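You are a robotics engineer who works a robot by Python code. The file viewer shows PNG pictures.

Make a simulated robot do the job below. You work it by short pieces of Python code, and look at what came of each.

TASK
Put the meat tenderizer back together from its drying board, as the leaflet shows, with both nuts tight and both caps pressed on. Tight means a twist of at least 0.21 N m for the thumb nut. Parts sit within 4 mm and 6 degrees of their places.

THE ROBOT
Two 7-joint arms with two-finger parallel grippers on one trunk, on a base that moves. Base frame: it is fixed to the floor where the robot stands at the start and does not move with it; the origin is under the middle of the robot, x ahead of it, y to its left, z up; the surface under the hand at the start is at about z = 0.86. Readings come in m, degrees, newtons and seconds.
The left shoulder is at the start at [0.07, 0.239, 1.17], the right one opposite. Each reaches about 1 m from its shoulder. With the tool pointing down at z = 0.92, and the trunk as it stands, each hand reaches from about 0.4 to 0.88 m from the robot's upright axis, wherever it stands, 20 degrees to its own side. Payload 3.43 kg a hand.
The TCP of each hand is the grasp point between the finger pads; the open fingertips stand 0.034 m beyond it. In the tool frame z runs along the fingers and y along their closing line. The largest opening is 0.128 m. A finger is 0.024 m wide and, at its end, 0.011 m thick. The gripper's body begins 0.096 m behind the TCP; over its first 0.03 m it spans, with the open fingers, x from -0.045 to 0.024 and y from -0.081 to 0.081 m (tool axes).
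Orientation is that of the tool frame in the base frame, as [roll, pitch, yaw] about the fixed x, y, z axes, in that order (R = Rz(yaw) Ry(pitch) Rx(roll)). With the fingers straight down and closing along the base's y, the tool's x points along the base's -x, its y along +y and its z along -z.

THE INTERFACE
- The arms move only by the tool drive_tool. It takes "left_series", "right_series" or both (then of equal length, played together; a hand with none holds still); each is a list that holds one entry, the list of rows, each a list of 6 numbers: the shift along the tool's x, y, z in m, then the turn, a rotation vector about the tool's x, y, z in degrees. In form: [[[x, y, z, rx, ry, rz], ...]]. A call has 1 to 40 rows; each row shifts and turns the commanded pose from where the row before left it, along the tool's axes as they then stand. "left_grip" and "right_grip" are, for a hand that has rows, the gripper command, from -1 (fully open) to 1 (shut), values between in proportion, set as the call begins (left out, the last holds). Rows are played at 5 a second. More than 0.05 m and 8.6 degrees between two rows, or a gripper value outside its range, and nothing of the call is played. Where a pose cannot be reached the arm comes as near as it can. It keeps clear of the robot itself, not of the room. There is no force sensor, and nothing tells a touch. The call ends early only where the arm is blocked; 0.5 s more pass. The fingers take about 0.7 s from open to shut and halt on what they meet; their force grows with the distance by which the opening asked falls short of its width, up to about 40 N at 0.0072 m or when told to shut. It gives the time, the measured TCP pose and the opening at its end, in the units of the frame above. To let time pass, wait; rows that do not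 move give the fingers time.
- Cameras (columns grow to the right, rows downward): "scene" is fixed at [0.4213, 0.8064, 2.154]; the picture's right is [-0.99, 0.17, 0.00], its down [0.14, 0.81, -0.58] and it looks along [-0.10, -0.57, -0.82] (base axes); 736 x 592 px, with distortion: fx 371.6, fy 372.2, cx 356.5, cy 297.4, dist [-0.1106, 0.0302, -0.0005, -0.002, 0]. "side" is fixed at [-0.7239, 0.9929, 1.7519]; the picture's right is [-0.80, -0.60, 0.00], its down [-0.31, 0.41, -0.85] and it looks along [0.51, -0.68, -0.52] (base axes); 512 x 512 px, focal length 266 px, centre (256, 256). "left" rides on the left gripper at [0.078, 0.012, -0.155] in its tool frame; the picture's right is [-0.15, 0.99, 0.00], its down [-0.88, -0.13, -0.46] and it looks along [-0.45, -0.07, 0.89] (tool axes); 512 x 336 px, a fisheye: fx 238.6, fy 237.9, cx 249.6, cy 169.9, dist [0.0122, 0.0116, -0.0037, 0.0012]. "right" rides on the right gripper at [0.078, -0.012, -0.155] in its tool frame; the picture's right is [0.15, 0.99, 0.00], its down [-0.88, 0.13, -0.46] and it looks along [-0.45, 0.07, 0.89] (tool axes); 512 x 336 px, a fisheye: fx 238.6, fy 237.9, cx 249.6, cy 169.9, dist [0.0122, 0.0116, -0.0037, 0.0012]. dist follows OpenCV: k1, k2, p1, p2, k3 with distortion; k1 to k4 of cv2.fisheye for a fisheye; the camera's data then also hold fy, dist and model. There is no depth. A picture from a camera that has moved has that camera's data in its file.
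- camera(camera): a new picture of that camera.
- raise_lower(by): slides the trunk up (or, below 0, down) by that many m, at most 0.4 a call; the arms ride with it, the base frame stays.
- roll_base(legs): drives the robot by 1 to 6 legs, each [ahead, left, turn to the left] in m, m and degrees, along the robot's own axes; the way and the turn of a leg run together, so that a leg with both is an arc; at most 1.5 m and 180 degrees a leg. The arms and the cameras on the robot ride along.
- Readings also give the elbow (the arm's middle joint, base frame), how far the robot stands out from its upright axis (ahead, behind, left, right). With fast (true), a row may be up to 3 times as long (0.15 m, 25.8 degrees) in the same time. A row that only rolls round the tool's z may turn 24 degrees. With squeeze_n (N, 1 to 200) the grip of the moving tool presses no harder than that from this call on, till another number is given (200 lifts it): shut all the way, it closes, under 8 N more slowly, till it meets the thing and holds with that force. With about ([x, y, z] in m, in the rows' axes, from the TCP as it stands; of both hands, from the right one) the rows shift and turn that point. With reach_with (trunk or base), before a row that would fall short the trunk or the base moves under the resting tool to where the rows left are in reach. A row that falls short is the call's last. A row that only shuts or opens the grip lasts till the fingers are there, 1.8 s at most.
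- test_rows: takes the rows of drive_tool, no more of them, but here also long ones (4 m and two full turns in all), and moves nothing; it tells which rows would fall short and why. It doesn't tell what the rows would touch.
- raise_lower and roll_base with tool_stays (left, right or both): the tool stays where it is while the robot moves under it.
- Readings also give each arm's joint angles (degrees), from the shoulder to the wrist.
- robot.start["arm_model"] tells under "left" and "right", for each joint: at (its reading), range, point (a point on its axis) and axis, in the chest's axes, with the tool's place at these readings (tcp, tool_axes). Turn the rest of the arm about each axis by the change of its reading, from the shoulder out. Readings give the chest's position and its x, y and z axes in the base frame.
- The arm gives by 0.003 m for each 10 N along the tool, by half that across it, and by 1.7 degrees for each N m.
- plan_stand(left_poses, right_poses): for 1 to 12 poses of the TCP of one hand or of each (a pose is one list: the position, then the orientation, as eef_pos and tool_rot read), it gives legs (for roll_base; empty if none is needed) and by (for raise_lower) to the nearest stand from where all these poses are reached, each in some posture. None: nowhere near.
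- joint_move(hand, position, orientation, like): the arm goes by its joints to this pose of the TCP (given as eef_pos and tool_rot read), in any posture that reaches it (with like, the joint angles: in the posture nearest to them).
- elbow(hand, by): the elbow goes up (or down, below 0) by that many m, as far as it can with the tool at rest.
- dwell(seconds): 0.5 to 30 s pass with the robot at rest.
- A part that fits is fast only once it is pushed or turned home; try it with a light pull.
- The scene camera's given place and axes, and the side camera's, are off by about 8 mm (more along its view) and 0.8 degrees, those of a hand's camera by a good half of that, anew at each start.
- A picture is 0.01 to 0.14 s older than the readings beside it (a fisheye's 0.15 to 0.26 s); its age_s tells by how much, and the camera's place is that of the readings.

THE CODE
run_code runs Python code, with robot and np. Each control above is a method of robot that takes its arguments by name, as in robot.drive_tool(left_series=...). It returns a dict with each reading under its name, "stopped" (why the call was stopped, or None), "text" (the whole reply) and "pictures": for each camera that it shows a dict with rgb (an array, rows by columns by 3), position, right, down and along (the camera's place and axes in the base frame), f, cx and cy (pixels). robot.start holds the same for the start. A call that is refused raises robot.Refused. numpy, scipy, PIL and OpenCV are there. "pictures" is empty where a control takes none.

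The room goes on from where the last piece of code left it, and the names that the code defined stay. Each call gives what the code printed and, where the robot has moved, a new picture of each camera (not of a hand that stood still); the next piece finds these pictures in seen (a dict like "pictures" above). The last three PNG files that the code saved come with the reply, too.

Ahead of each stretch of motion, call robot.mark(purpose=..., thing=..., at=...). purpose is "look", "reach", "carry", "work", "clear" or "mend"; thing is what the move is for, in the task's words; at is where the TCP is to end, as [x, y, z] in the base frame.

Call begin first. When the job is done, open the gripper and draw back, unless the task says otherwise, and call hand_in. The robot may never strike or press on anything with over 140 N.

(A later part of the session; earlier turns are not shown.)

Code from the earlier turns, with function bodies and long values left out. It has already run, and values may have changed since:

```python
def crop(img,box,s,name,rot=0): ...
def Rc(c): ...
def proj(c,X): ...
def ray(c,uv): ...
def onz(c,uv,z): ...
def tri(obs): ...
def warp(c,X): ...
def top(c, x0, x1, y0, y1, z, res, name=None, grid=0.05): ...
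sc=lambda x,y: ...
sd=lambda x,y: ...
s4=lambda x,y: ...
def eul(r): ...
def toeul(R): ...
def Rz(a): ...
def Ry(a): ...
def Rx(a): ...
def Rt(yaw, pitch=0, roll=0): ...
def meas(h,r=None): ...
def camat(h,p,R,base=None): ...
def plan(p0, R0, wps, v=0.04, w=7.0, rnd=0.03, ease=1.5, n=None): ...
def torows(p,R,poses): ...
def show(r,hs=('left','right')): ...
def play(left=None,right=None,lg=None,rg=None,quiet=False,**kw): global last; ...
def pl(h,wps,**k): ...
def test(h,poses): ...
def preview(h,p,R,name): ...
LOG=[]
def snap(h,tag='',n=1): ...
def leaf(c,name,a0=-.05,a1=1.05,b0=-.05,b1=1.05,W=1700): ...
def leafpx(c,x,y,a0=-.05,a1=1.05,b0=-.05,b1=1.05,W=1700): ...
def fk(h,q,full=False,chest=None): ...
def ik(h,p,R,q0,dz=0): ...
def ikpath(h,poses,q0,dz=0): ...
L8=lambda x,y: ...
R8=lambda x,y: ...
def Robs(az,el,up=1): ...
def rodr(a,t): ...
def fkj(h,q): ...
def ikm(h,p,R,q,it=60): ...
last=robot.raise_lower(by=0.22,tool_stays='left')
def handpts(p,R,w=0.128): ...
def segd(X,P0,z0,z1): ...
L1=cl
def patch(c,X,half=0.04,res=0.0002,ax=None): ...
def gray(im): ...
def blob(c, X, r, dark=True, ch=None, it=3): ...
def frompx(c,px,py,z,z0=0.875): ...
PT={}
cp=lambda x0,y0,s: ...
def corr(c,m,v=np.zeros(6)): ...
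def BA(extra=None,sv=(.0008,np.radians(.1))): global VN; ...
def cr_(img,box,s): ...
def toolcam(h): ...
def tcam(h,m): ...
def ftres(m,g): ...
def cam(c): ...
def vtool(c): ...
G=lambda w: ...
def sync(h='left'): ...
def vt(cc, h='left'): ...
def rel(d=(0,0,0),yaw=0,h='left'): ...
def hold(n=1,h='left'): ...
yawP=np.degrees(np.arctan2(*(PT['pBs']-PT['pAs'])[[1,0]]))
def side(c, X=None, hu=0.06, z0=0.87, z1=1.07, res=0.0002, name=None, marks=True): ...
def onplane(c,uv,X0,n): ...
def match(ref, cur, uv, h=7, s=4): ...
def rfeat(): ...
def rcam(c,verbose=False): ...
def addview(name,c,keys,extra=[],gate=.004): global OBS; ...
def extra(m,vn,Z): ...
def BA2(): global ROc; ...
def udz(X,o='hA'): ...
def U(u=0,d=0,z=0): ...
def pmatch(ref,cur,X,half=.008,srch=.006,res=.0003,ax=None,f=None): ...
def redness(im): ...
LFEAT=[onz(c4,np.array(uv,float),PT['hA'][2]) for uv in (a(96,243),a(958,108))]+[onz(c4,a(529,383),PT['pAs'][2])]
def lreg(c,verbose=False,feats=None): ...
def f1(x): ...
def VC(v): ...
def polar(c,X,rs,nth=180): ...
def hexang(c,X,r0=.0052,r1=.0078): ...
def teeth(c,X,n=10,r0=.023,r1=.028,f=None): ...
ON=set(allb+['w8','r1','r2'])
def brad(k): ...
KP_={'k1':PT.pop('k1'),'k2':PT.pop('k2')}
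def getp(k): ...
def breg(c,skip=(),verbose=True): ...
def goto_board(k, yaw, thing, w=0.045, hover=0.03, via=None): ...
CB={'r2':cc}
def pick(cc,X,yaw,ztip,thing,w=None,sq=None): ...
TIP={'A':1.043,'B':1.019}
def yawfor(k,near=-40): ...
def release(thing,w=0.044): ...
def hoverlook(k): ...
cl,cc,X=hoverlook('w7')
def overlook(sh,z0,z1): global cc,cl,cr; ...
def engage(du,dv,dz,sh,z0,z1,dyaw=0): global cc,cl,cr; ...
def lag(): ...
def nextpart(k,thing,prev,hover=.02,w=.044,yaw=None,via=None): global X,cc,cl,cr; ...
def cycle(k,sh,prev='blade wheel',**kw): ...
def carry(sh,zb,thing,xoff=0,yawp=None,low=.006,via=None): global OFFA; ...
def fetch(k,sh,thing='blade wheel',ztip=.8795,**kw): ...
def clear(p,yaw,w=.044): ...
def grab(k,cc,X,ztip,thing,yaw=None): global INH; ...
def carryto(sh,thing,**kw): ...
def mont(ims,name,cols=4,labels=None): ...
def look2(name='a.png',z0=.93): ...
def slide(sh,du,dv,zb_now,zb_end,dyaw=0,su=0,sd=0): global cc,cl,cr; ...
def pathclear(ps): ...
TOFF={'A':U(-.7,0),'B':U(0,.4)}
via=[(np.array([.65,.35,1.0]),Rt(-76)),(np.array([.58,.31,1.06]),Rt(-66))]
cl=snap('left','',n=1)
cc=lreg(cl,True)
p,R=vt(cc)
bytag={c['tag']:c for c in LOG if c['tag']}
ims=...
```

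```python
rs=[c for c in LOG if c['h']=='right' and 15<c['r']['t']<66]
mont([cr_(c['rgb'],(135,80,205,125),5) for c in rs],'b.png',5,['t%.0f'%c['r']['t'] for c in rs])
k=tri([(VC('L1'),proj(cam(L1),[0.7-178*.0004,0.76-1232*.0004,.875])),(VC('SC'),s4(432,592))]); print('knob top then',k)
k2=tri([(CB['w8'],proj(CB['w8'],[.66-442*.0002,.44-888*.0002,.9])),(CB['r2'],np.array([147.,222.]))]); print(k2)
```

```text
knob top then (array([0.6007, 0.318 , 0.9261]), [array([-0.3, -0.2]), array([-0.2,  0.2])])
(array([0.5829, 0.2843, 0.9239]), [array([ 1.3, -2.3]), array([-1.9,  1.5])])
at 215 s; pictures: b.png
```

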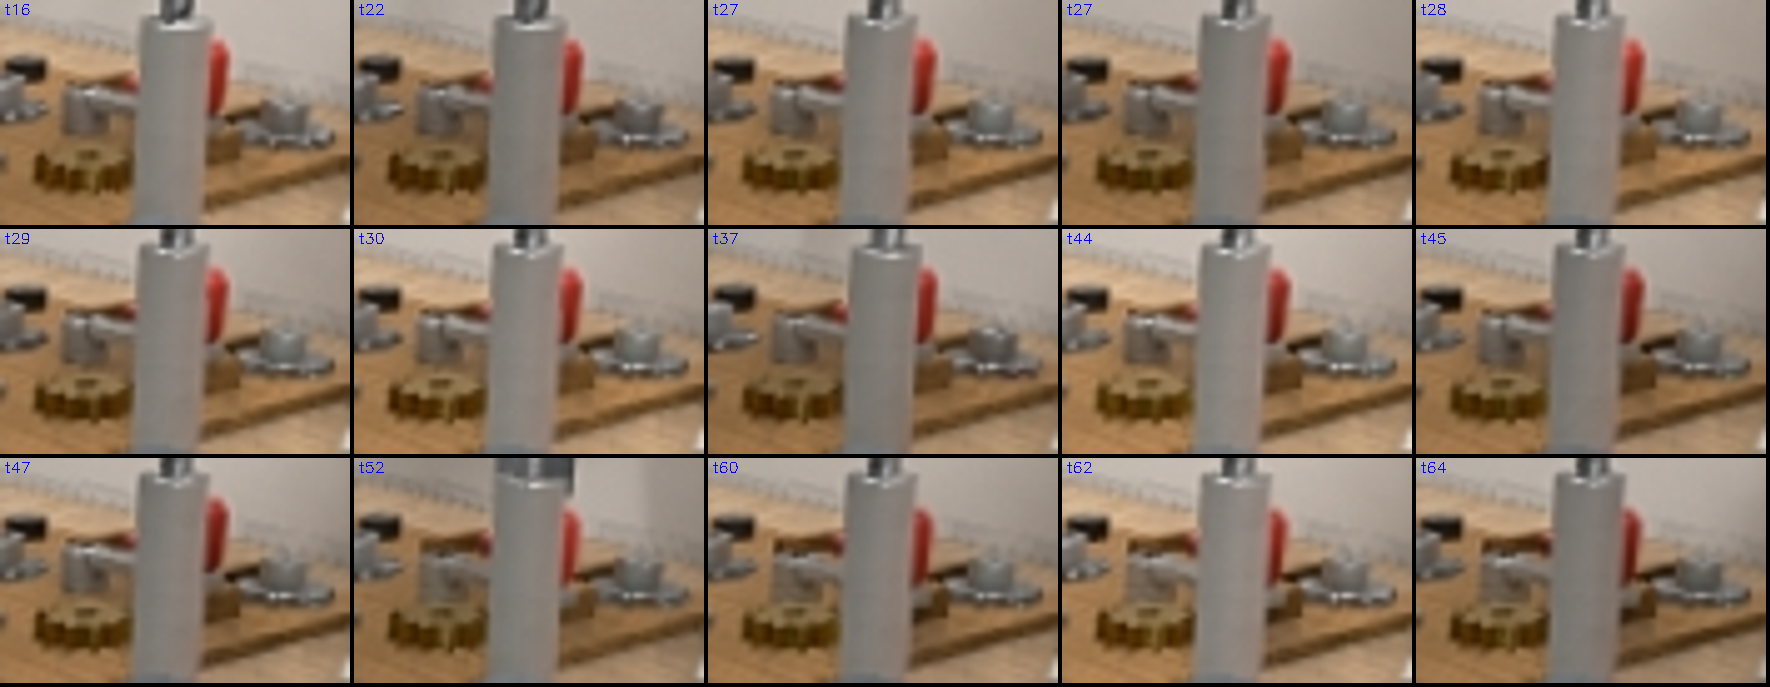

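```python
play(left=pl('left',[rel(U(2.1,-.9,0))],n=2))
cl=snap('left','',n=1);cr=snap('right','',n=1); cc=lreg(cl,True); p,R=vt(cc); print('part',udz(p+R@INH['x'],'hB')); look2('a.png')
```

```text
left t 216.0 p [ 0.5363 -0.0539  1.0064] err mm [-2.5 -0.4 -1.1] rot err [-0.1 -0.  -0.4] w 0.026 q [71.1, 10.2, -88.1, 96.0, 71.2, -90.2, 42.3]
left reg 1 [-0.3  0.7  0.4] [-0.01 -0.   -0.01] res 0.02 [1.0]
part [  2.3  -0.2 986.4]
at 216 s; pictures: scene, left, side, a.png
```

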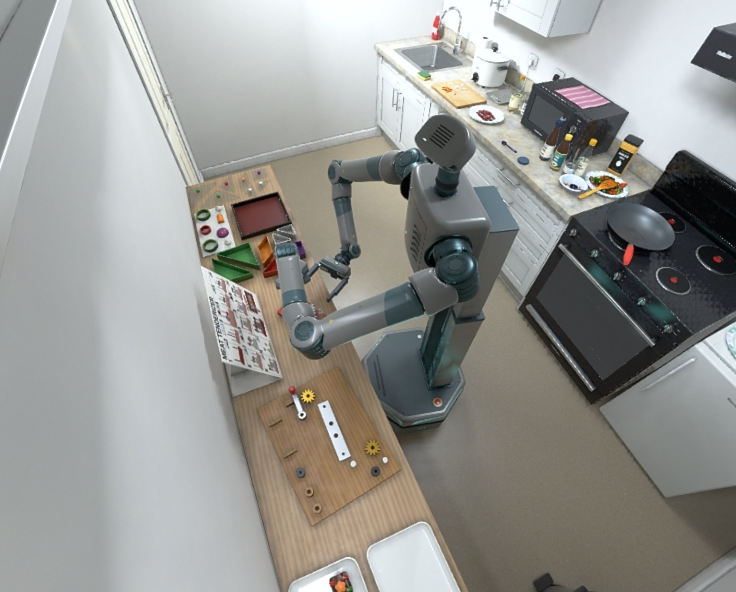

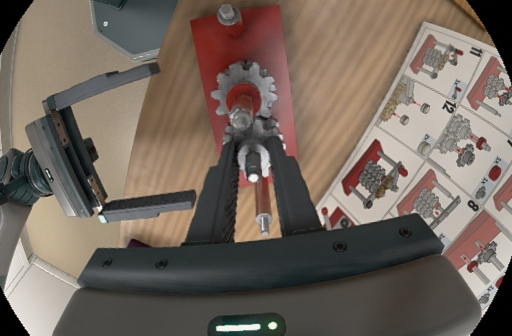

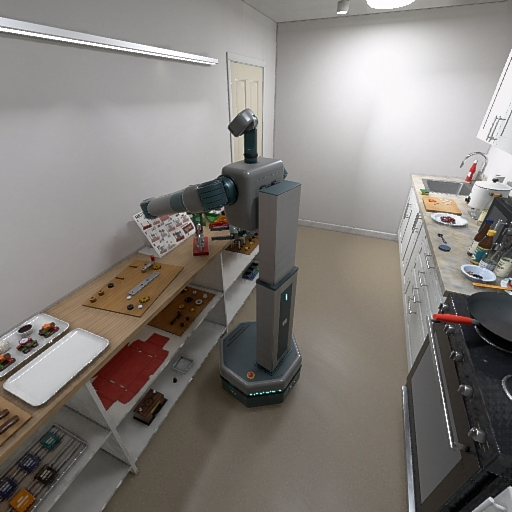

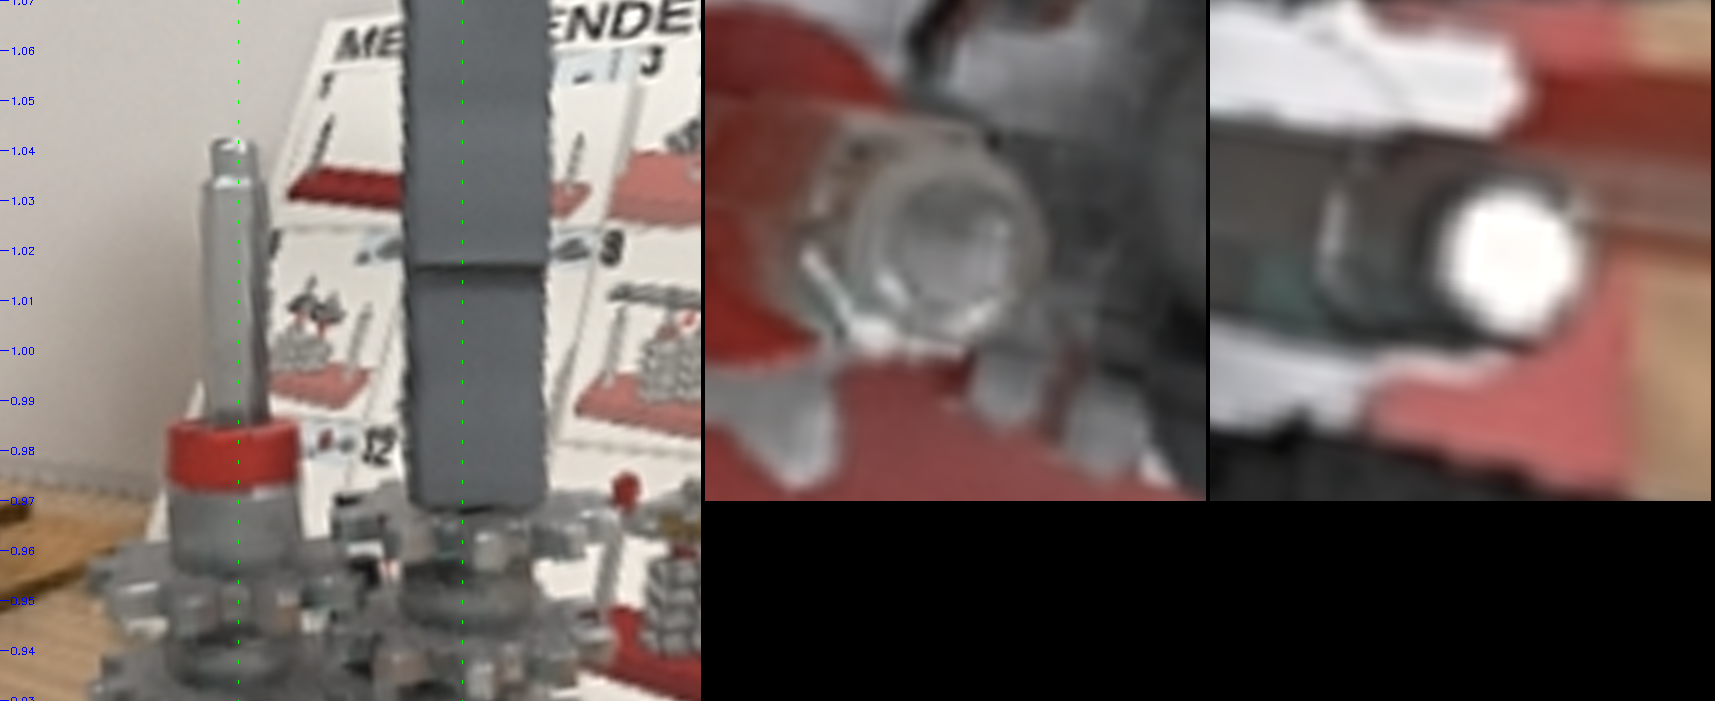

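```python
KP_['bc']=(PT['b1']+PT['b2']+PT['b3']+PT['b4'])/4
yb=np.degrees(np.arctan2(*(PT['b4']-PT['b1'])[[1,0]])); print(yb)
OFFB=np.array([.003,0.001,-.0015])
release('blade wheel',.058)
ps=goto_board('bc',yb,'bridge',hover=.022); test('left',ps); play(left=ps)
cl=snap('left','hover bridge',n=2);cr=snap('right','',n=2); cc=breg(cl); p,R=vt(cc)
HB={k:blob(cc,PT[k],brad(k),it=4)[1] for k in('b1','b2','b3','b4')}
for k in HB: print(k,np.round((HB[k]-PT[k])*1e3,1),np.round(R.T@(HB[k]-p)*1e3,1))
mont([side(cr,hu=.11,z0=.93,z1=1.06,res=.0002)],'a.png')
```

```text
-75.04353216263767
every row is in reach
left t 221.8 p [0.4575 0.4338 0.9361] err mm [ 2.5  0.5 -0.2] rot err [-0.2 -0.1 -0.3] w 0.0582 q [61.5, 71.3, -91.1, 113.2, 69.3, -67.9, -29.3]
board reg 6 [-1.8 -2.3  0.3] [-0.09 -0.03 -0.04] res {'b1': 0.1, 'b2': 0.1, 'b3': 0.0, 'b4': 0.1, 'g1': 0.0, 'n1': 0.1}
b1 [ 0.  -0.1  0. ] [87.6  0.6 55.5]
b2 [0.  0.1 0. ] [22.   0.8 55.8]
b3 [ 0. -0.  0.] [-23.2   0.9  56.1]
b4 [-0.1  0.1  0. ] [-88.7   0.9  56.3]
at 222 s; pictures: scene, right, left, side, a.png
```

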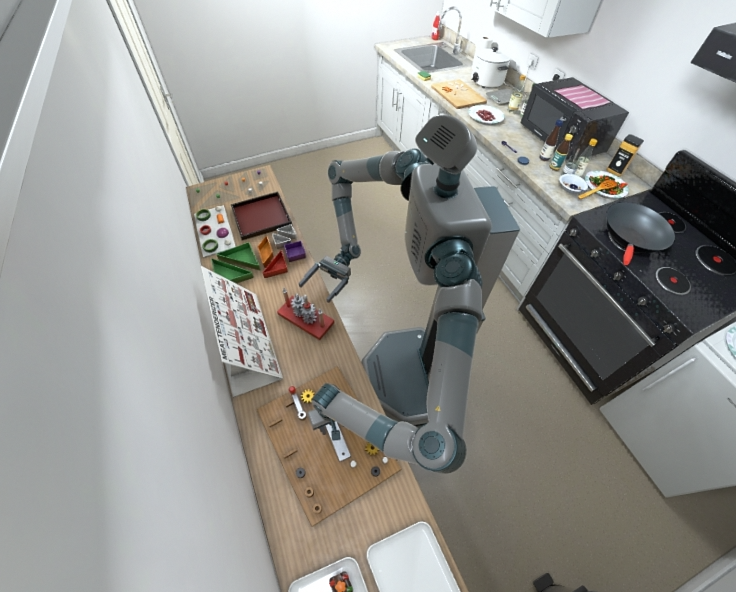

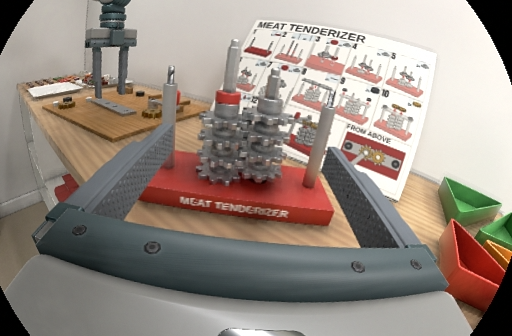

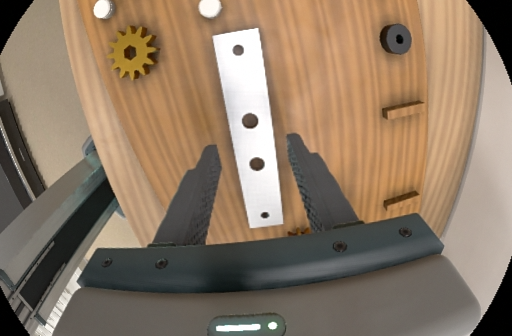

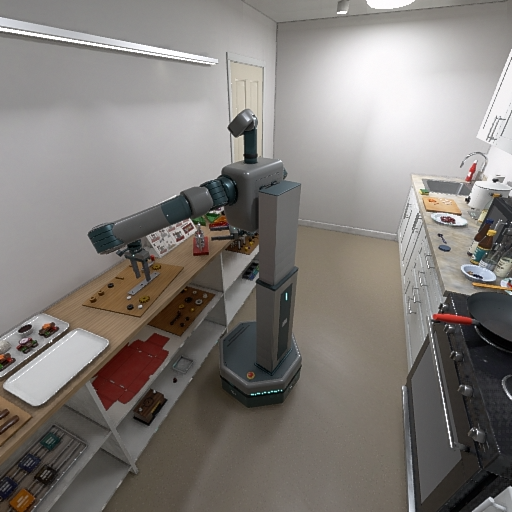

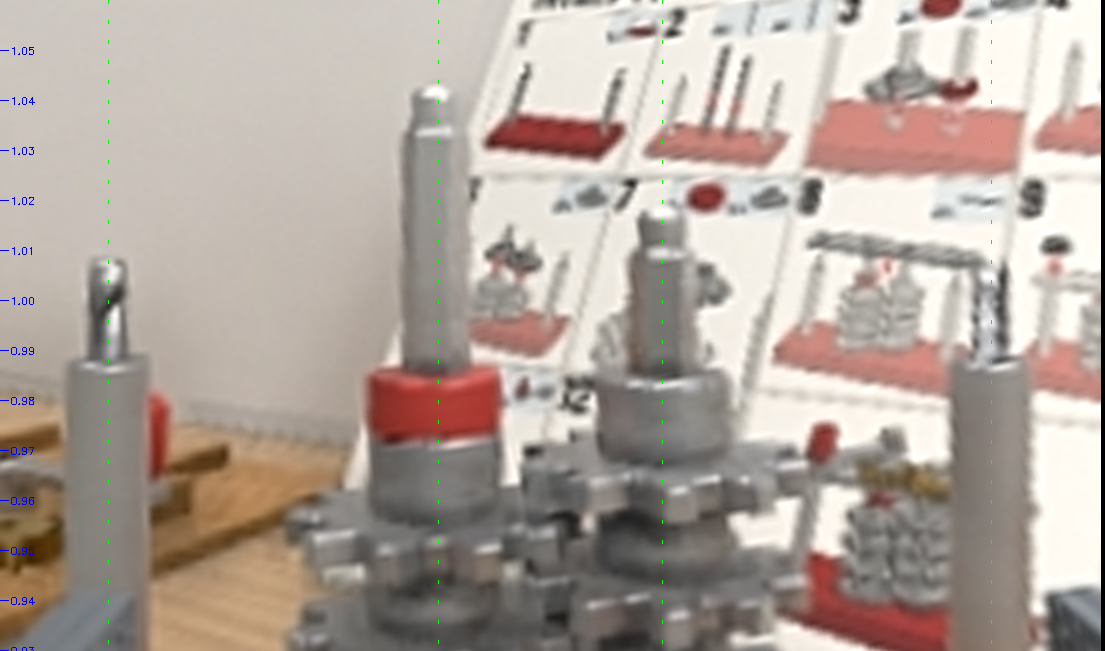

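```python
Xc=sum(HB.values())/4
c=pick(cc,Xc,yb,.872,'bridge')
play(left=hold(1),lg=1)
for k in HB: ON.discard(k)
c=snap('left','holding bridge',n=2); cc=breg(c); p,R=vt(cc); HT={}
for k in HB:
    Y=blob(cc,HB[k],brad(k),it=4)[1]; HT[k]=R.T@(Y-p); print(k,np.round(HT[k]*1e3,1))
INH=dict(x=(HT['b1']+HT['b2']*2+HT['b3']*2+HT['b4'])/6,zb=p[2]-.871,c=c); print(p)
crop(c['rgb'],(170,20,340,250),4,'a.png')
```

```text
move [  1.2  -0.5 -28.7] turn 0.1
left t 223.8 p [0.4581 0.4351 0.9056] err mm [ 2.   2.3 -2. ] rot err [-0.2 -0.1 -0.4] w 0.0395 q [58.9, 69.5, -91.8, 110.4, 67.5, -65.2, -29.2]
board reg 2 [-2.1  0.6  1.5] [-0.02 -0.02 -0.03] res {'g1': 0.0, 'n1': 0.0}
b1 [89.7  0.2 26.7]
b2 [24.3  0.2 26.9]
b3 [-20.8   0.3  27.1]
b4 [-86.2   0.5  27.3]
[0.4575 0.4326 0.9057]
at 224 s; pictures: scene, left, side, a.png
```

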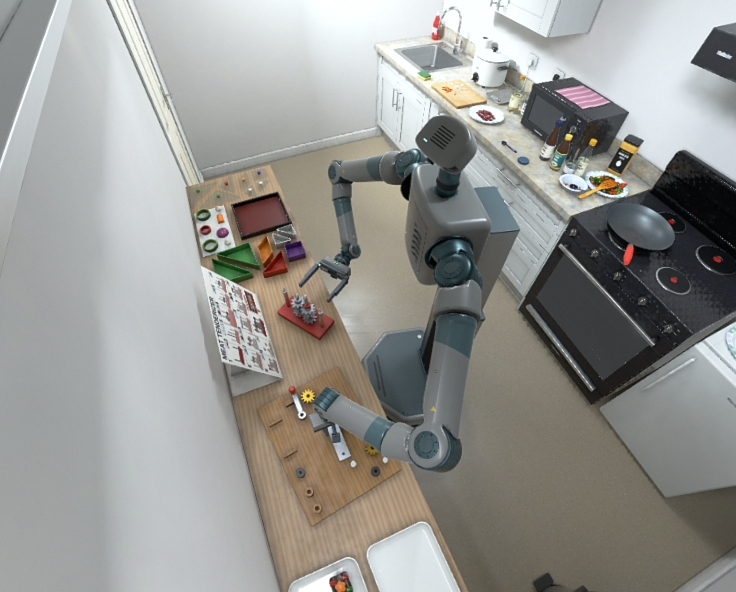

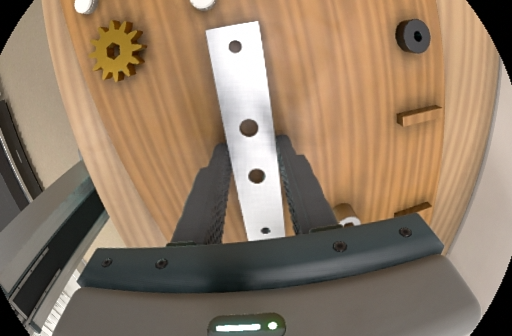

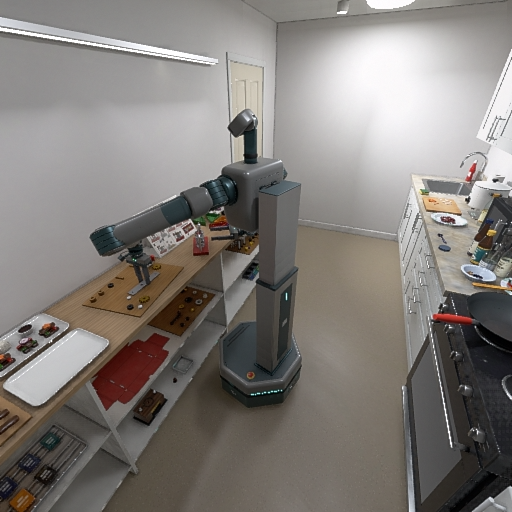

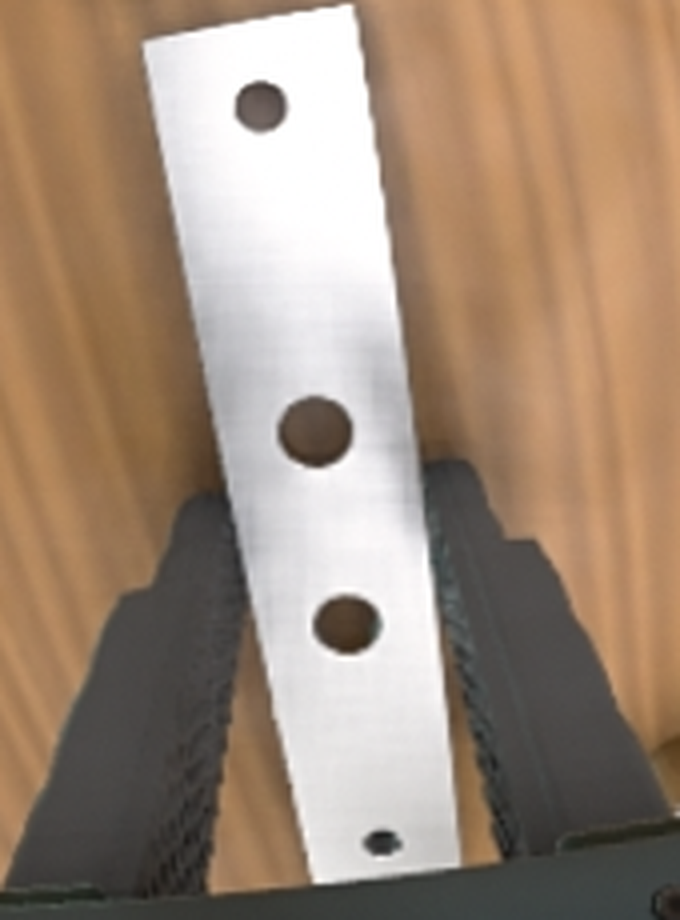

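```python
PT['mid']=(PT['hA']+PT['hB']+PT['pAs']+PT['pBs'])/4; TIP['mid']=1.043; TOFF['mid']=U(-.3,-.3)
ps=carry('mid',INH['zb'],'bridge',xoff=INH['x'][0],yawp=yawP+.4,low=.008); test('left',ps); play(left=ps)
def bridgelook(z0=.97,z1=1.07):
    global cl,cr,cc
    cl=snap('left','bridge',n=2);cr=snap('right','',n=2); cc=lreg(cl,True,feats=LFEAT[:2]); p,R=vt(cc)
    for k,o in(('b1','pAs'),('b2','hA'),('b3','hB'),('b4','pBs')): print(k,udz(p+R@HT[k],o))
    side(cr,hu=.12,z0=z0,z1=z1,res=.00015,name='a.png'); crop(cl['rgb'],(190,10,320,250),4,'b.png')
bridgelook()
```

```text
every row is in reach
left t 228.6 p [ 0.5198 -0.0366  1.0846] err mm [-1.6 -0.8 -0.8] rot err [-0.1 -0.  -0.4] w 0.0395 q [76.2, 12.6, -84.0, 104.2, 77.3, -95.9, 47.5]
left reg 1 [-0.4  1.7  1.2] [-0.05 -0.01 -0.  ] res 0.05 [0.99]
b1 [   0.3   -1.4 1058. ]
b2 [   0.    -1.1 1057.8]
b3 [   0.1   -1.  1057.6]
b4 [  -0.2   -0.7 1057.4]
at 229 s; pictures: scene, right, left, side, a.png, b.png
```

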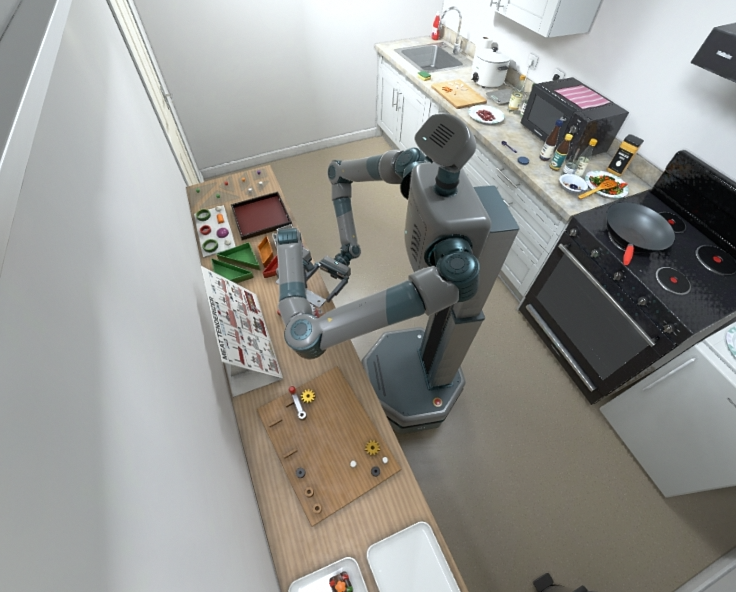

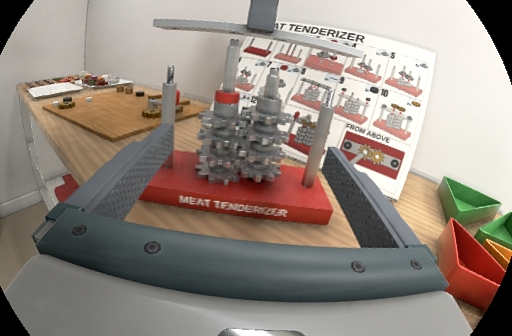

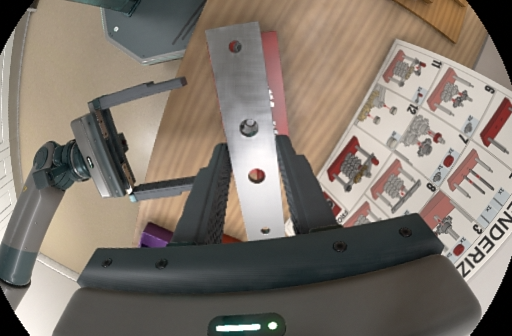

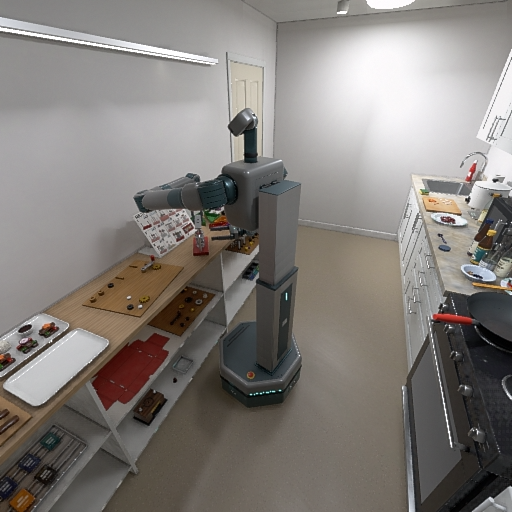

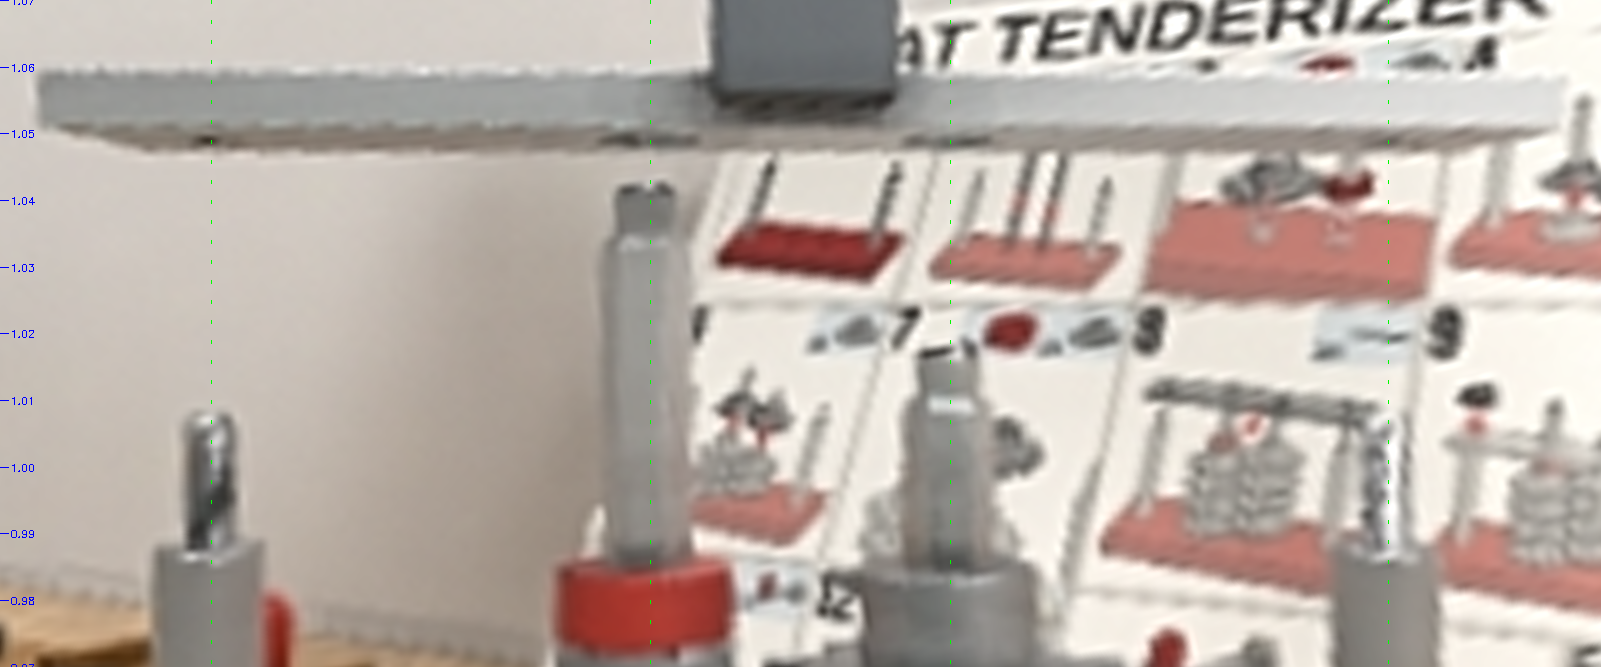

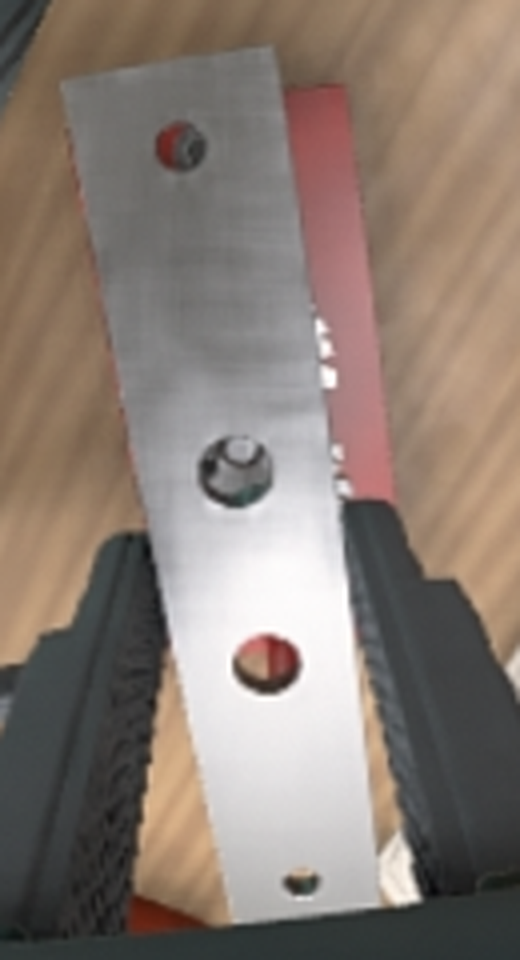

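```python
a=cp(190,10,4); print(udz(onz(cc,a(241,448),1.043)), udz(onz(cc,a(198,146),1.008),'pAs'))
play(left=pl('left',[rel(U(-.3,1.0,-3),-.15),rel(U(-.1,1.0,-28),-.15)],v=0.006,rnd=.002))
bridgelook()
```

```text
[  -0.8    0.1 1043. ] [  -1.5   -0.2 1008. ]
left t 230.4 p [ 0.5203 -0.0345  1.0554] err mm [-1.7  0.5 -2. ] rot err [-0.1  0.1 -0.4] w 0.0395 q [75.0, 12.9, -86.2, 103.4, 75.6, -93.5, 46.7]
left reg 2 [-1.8  1.  -0.2] [-0.01 -0.01 -0.05] res 0.14 [0.78, 0.99]
b1 [  -1.5    1.5 1029.8]
b2 [  -1.9    1.6 1029.5]
b3 [  -1.8    1.6 1029.3]
b4 [  -2.     1.8 1029. ]
at 230 s; pictures: scene, left, side, a.png, b.png
```

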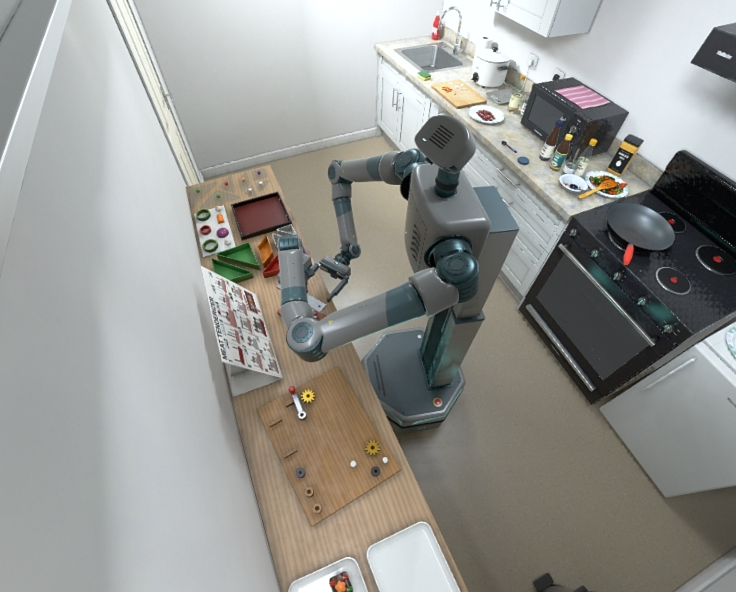

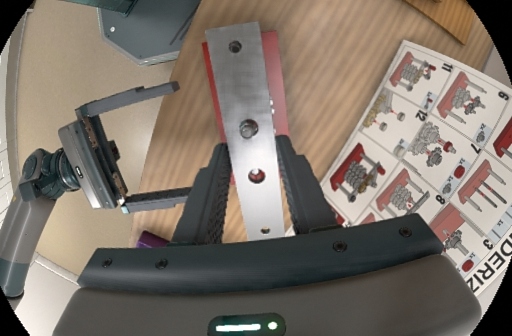

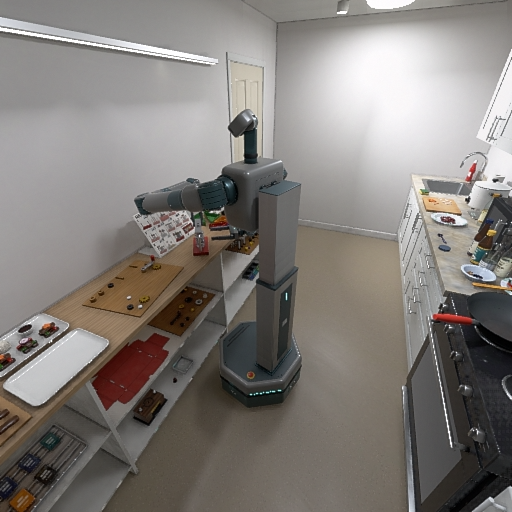

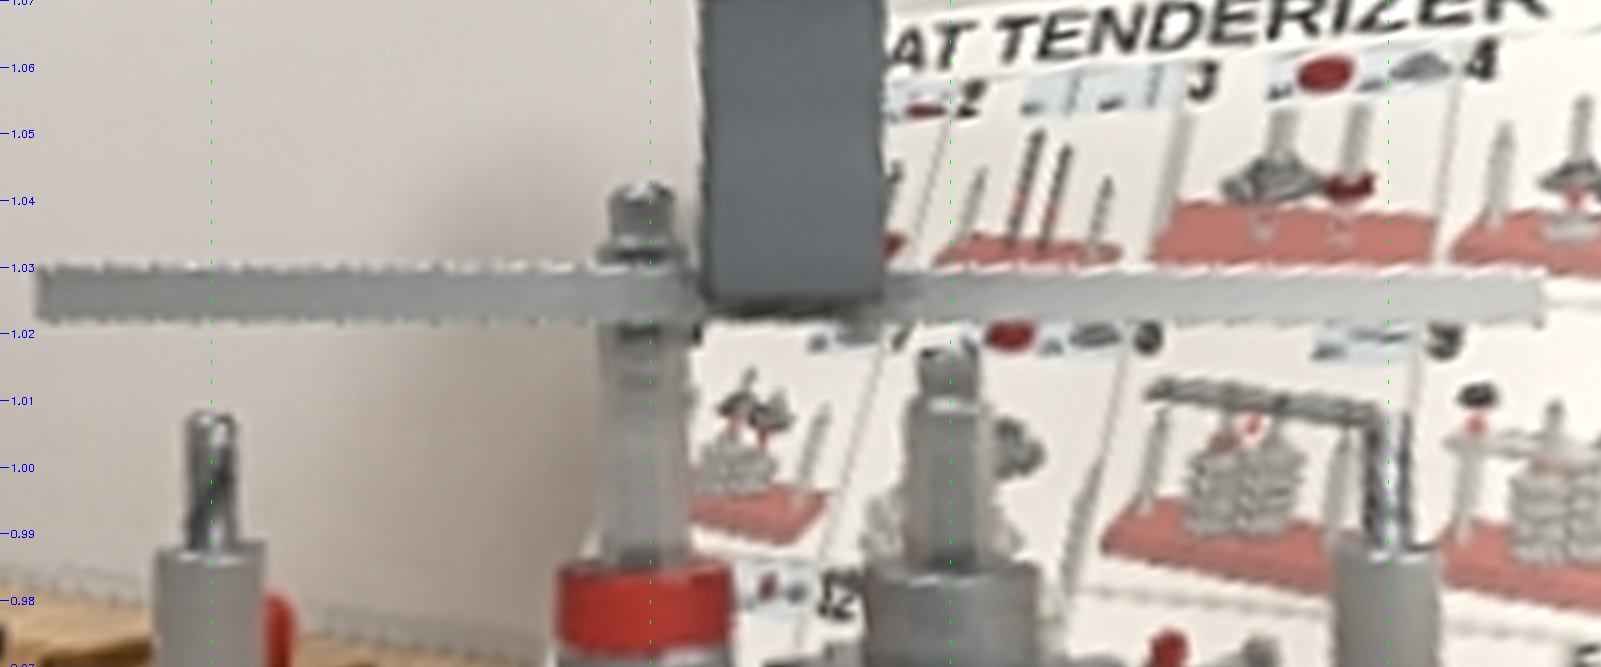

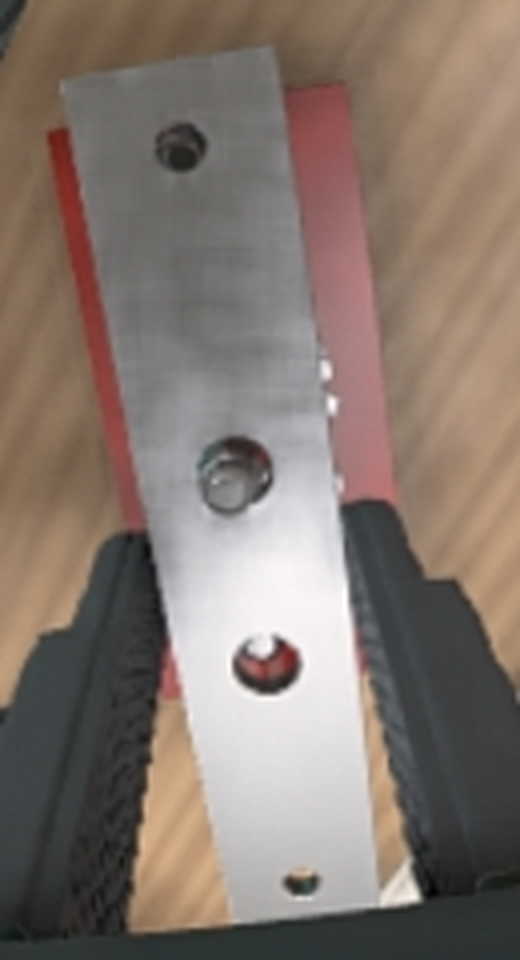

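```python
play(left=pl('left',[rel(U(1.4,-1.3,-3)),rel(U(1.4,-1.3,-11))],v=0.005,rnd=.002))
bridgelook()
```

```text
left t 231.5 p [ 0.5203 -0.0372  1.0453] err mm [-1.9 -0.3 -1.1] rot err [-0.1 -0.  -0.3] w 0.0395 q [74.2, 12.7, -86.8, 102.8, 74.6, -92.9, 46.5]
left reg 2 [-1.   1.4  0.3] [-0.03 -0.02 -0.  ] res 0.05 [0.78, 0.99]
b1 [   0.3   -0.1 1019.6]
b2 [  -0.1    0.  1019.5]
b3 [   0.    -0.  1019.3]
b4 [  -0.2    0.2 1019.2]
at 231 s; pictures: scene, left, side, a.png, b.png
```

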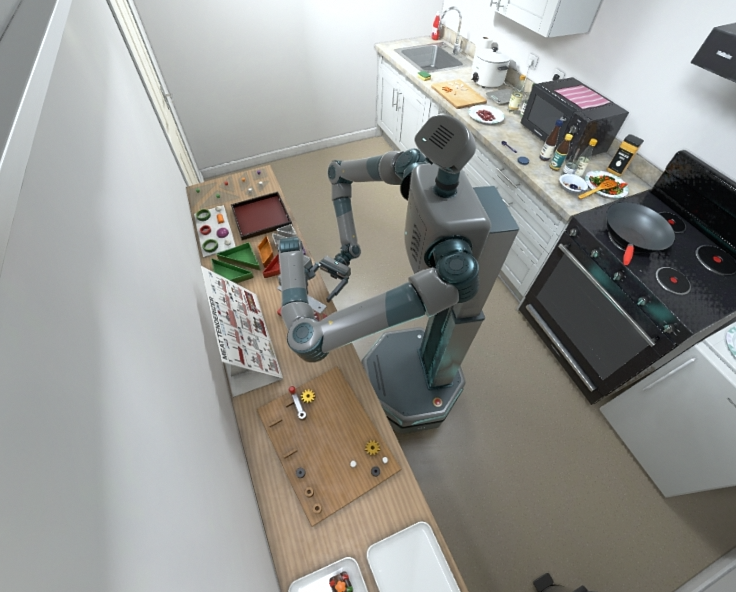

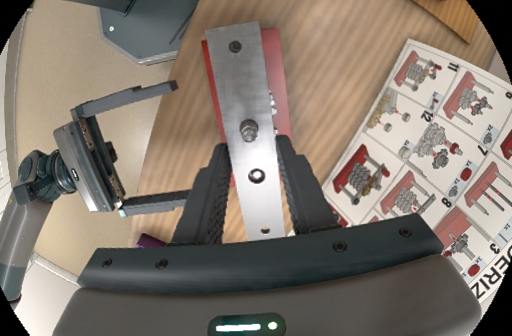

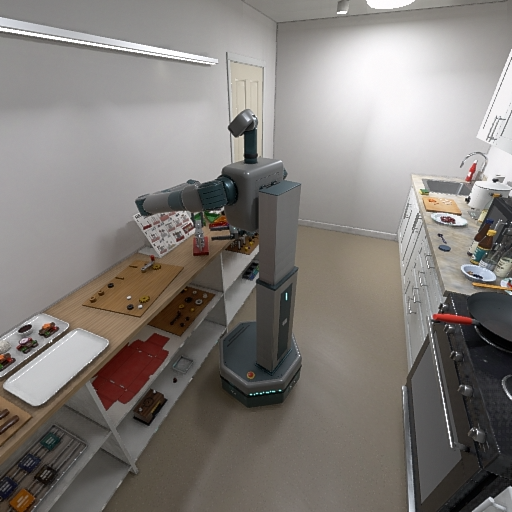

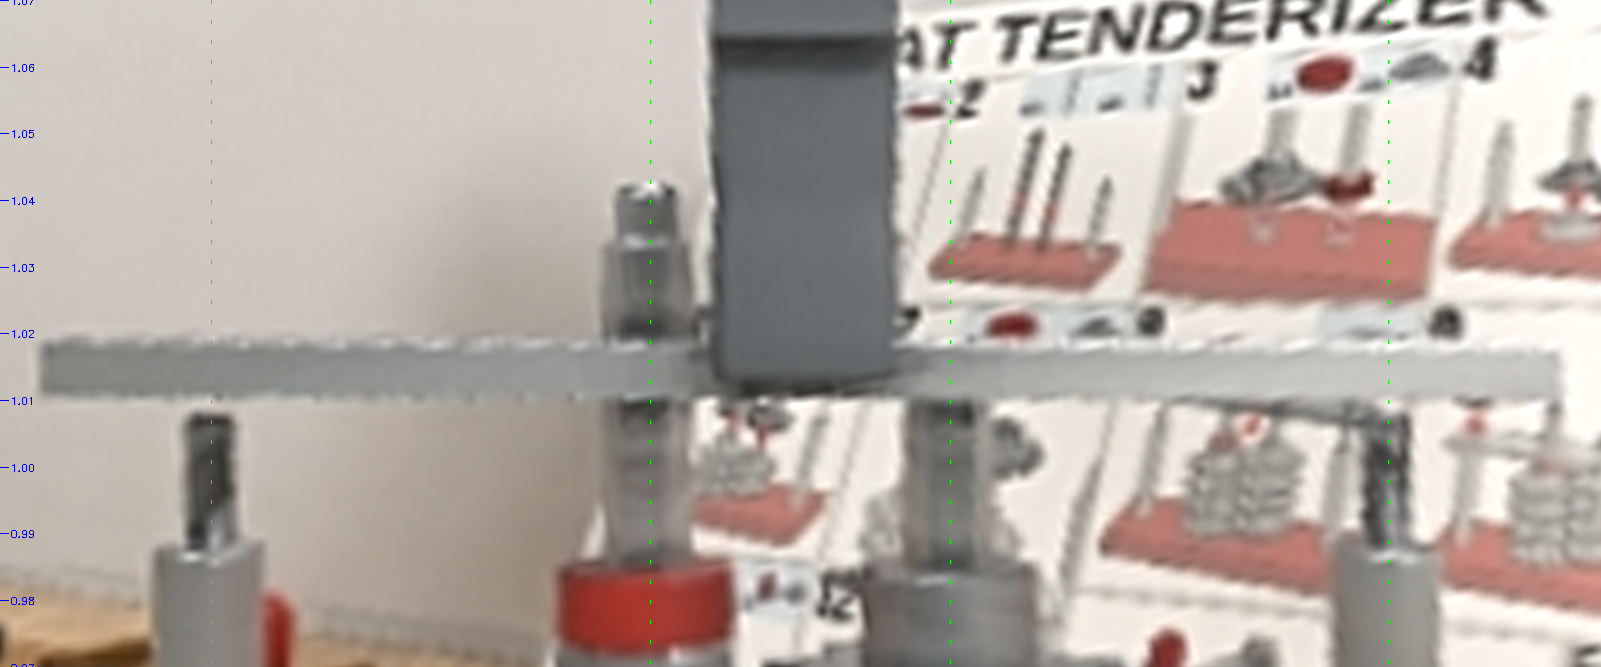

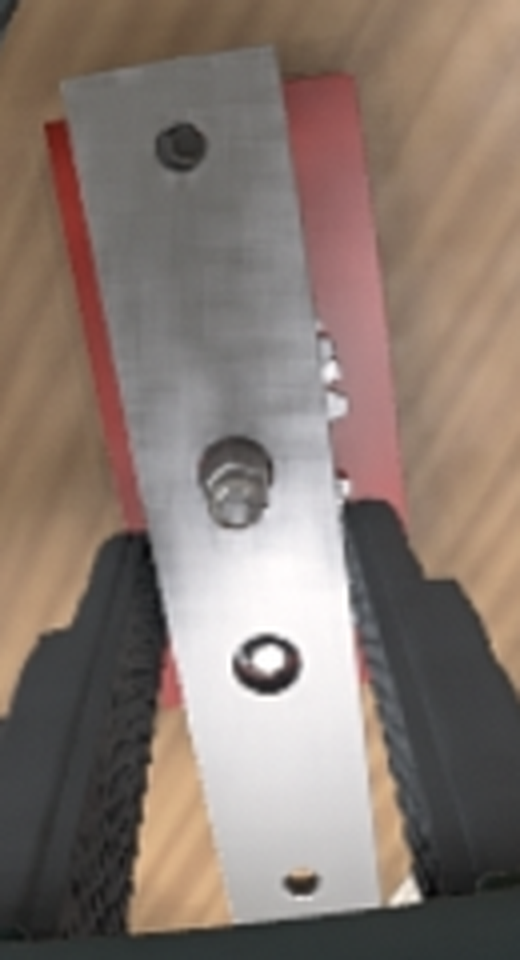

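```python
play(left=pl('left',[rel(U(0,0,-11))],v=0.005))
if lag()<2.5: play(left=pl('left',[rel(U(0,0,-12.5))],v=0.005))
bridgelook(.96,1.06)
```

```text
left t 232.6 p [ 0.5207 -0.0358  1.0336] err mm [-1.5  1.1 -1.8] rot err [-0.1  0.1 -0.3] w 0.0395 q [73.3, 12.7, -87.4, 102.2, 73.6, -92.2, 46.0]
left t 233.7 p [ 0.5209 -0.0351  1.0236] err mm [-1.3  1.8  0.7] rot err [-0.1 -0.1 -0.3] w 0.0395 q [72.5, 12.7, -87.9, 101.7, 72.5, -91.5, 45.7]
left reg 2 [-1.3 -0.3  0.8] [-0.   -0.05  0.03] res 0.18 [0.95, 0.99]
b1 [  0.4   0.6 996.5]
b2 [  0.    0.8 996.4]
b3 [  0.1   0.9 996.3]
b4 [ -0.1   1.1 996.3]
at 234 s; pictures: scene, right, left, side, a.png, b.png
```

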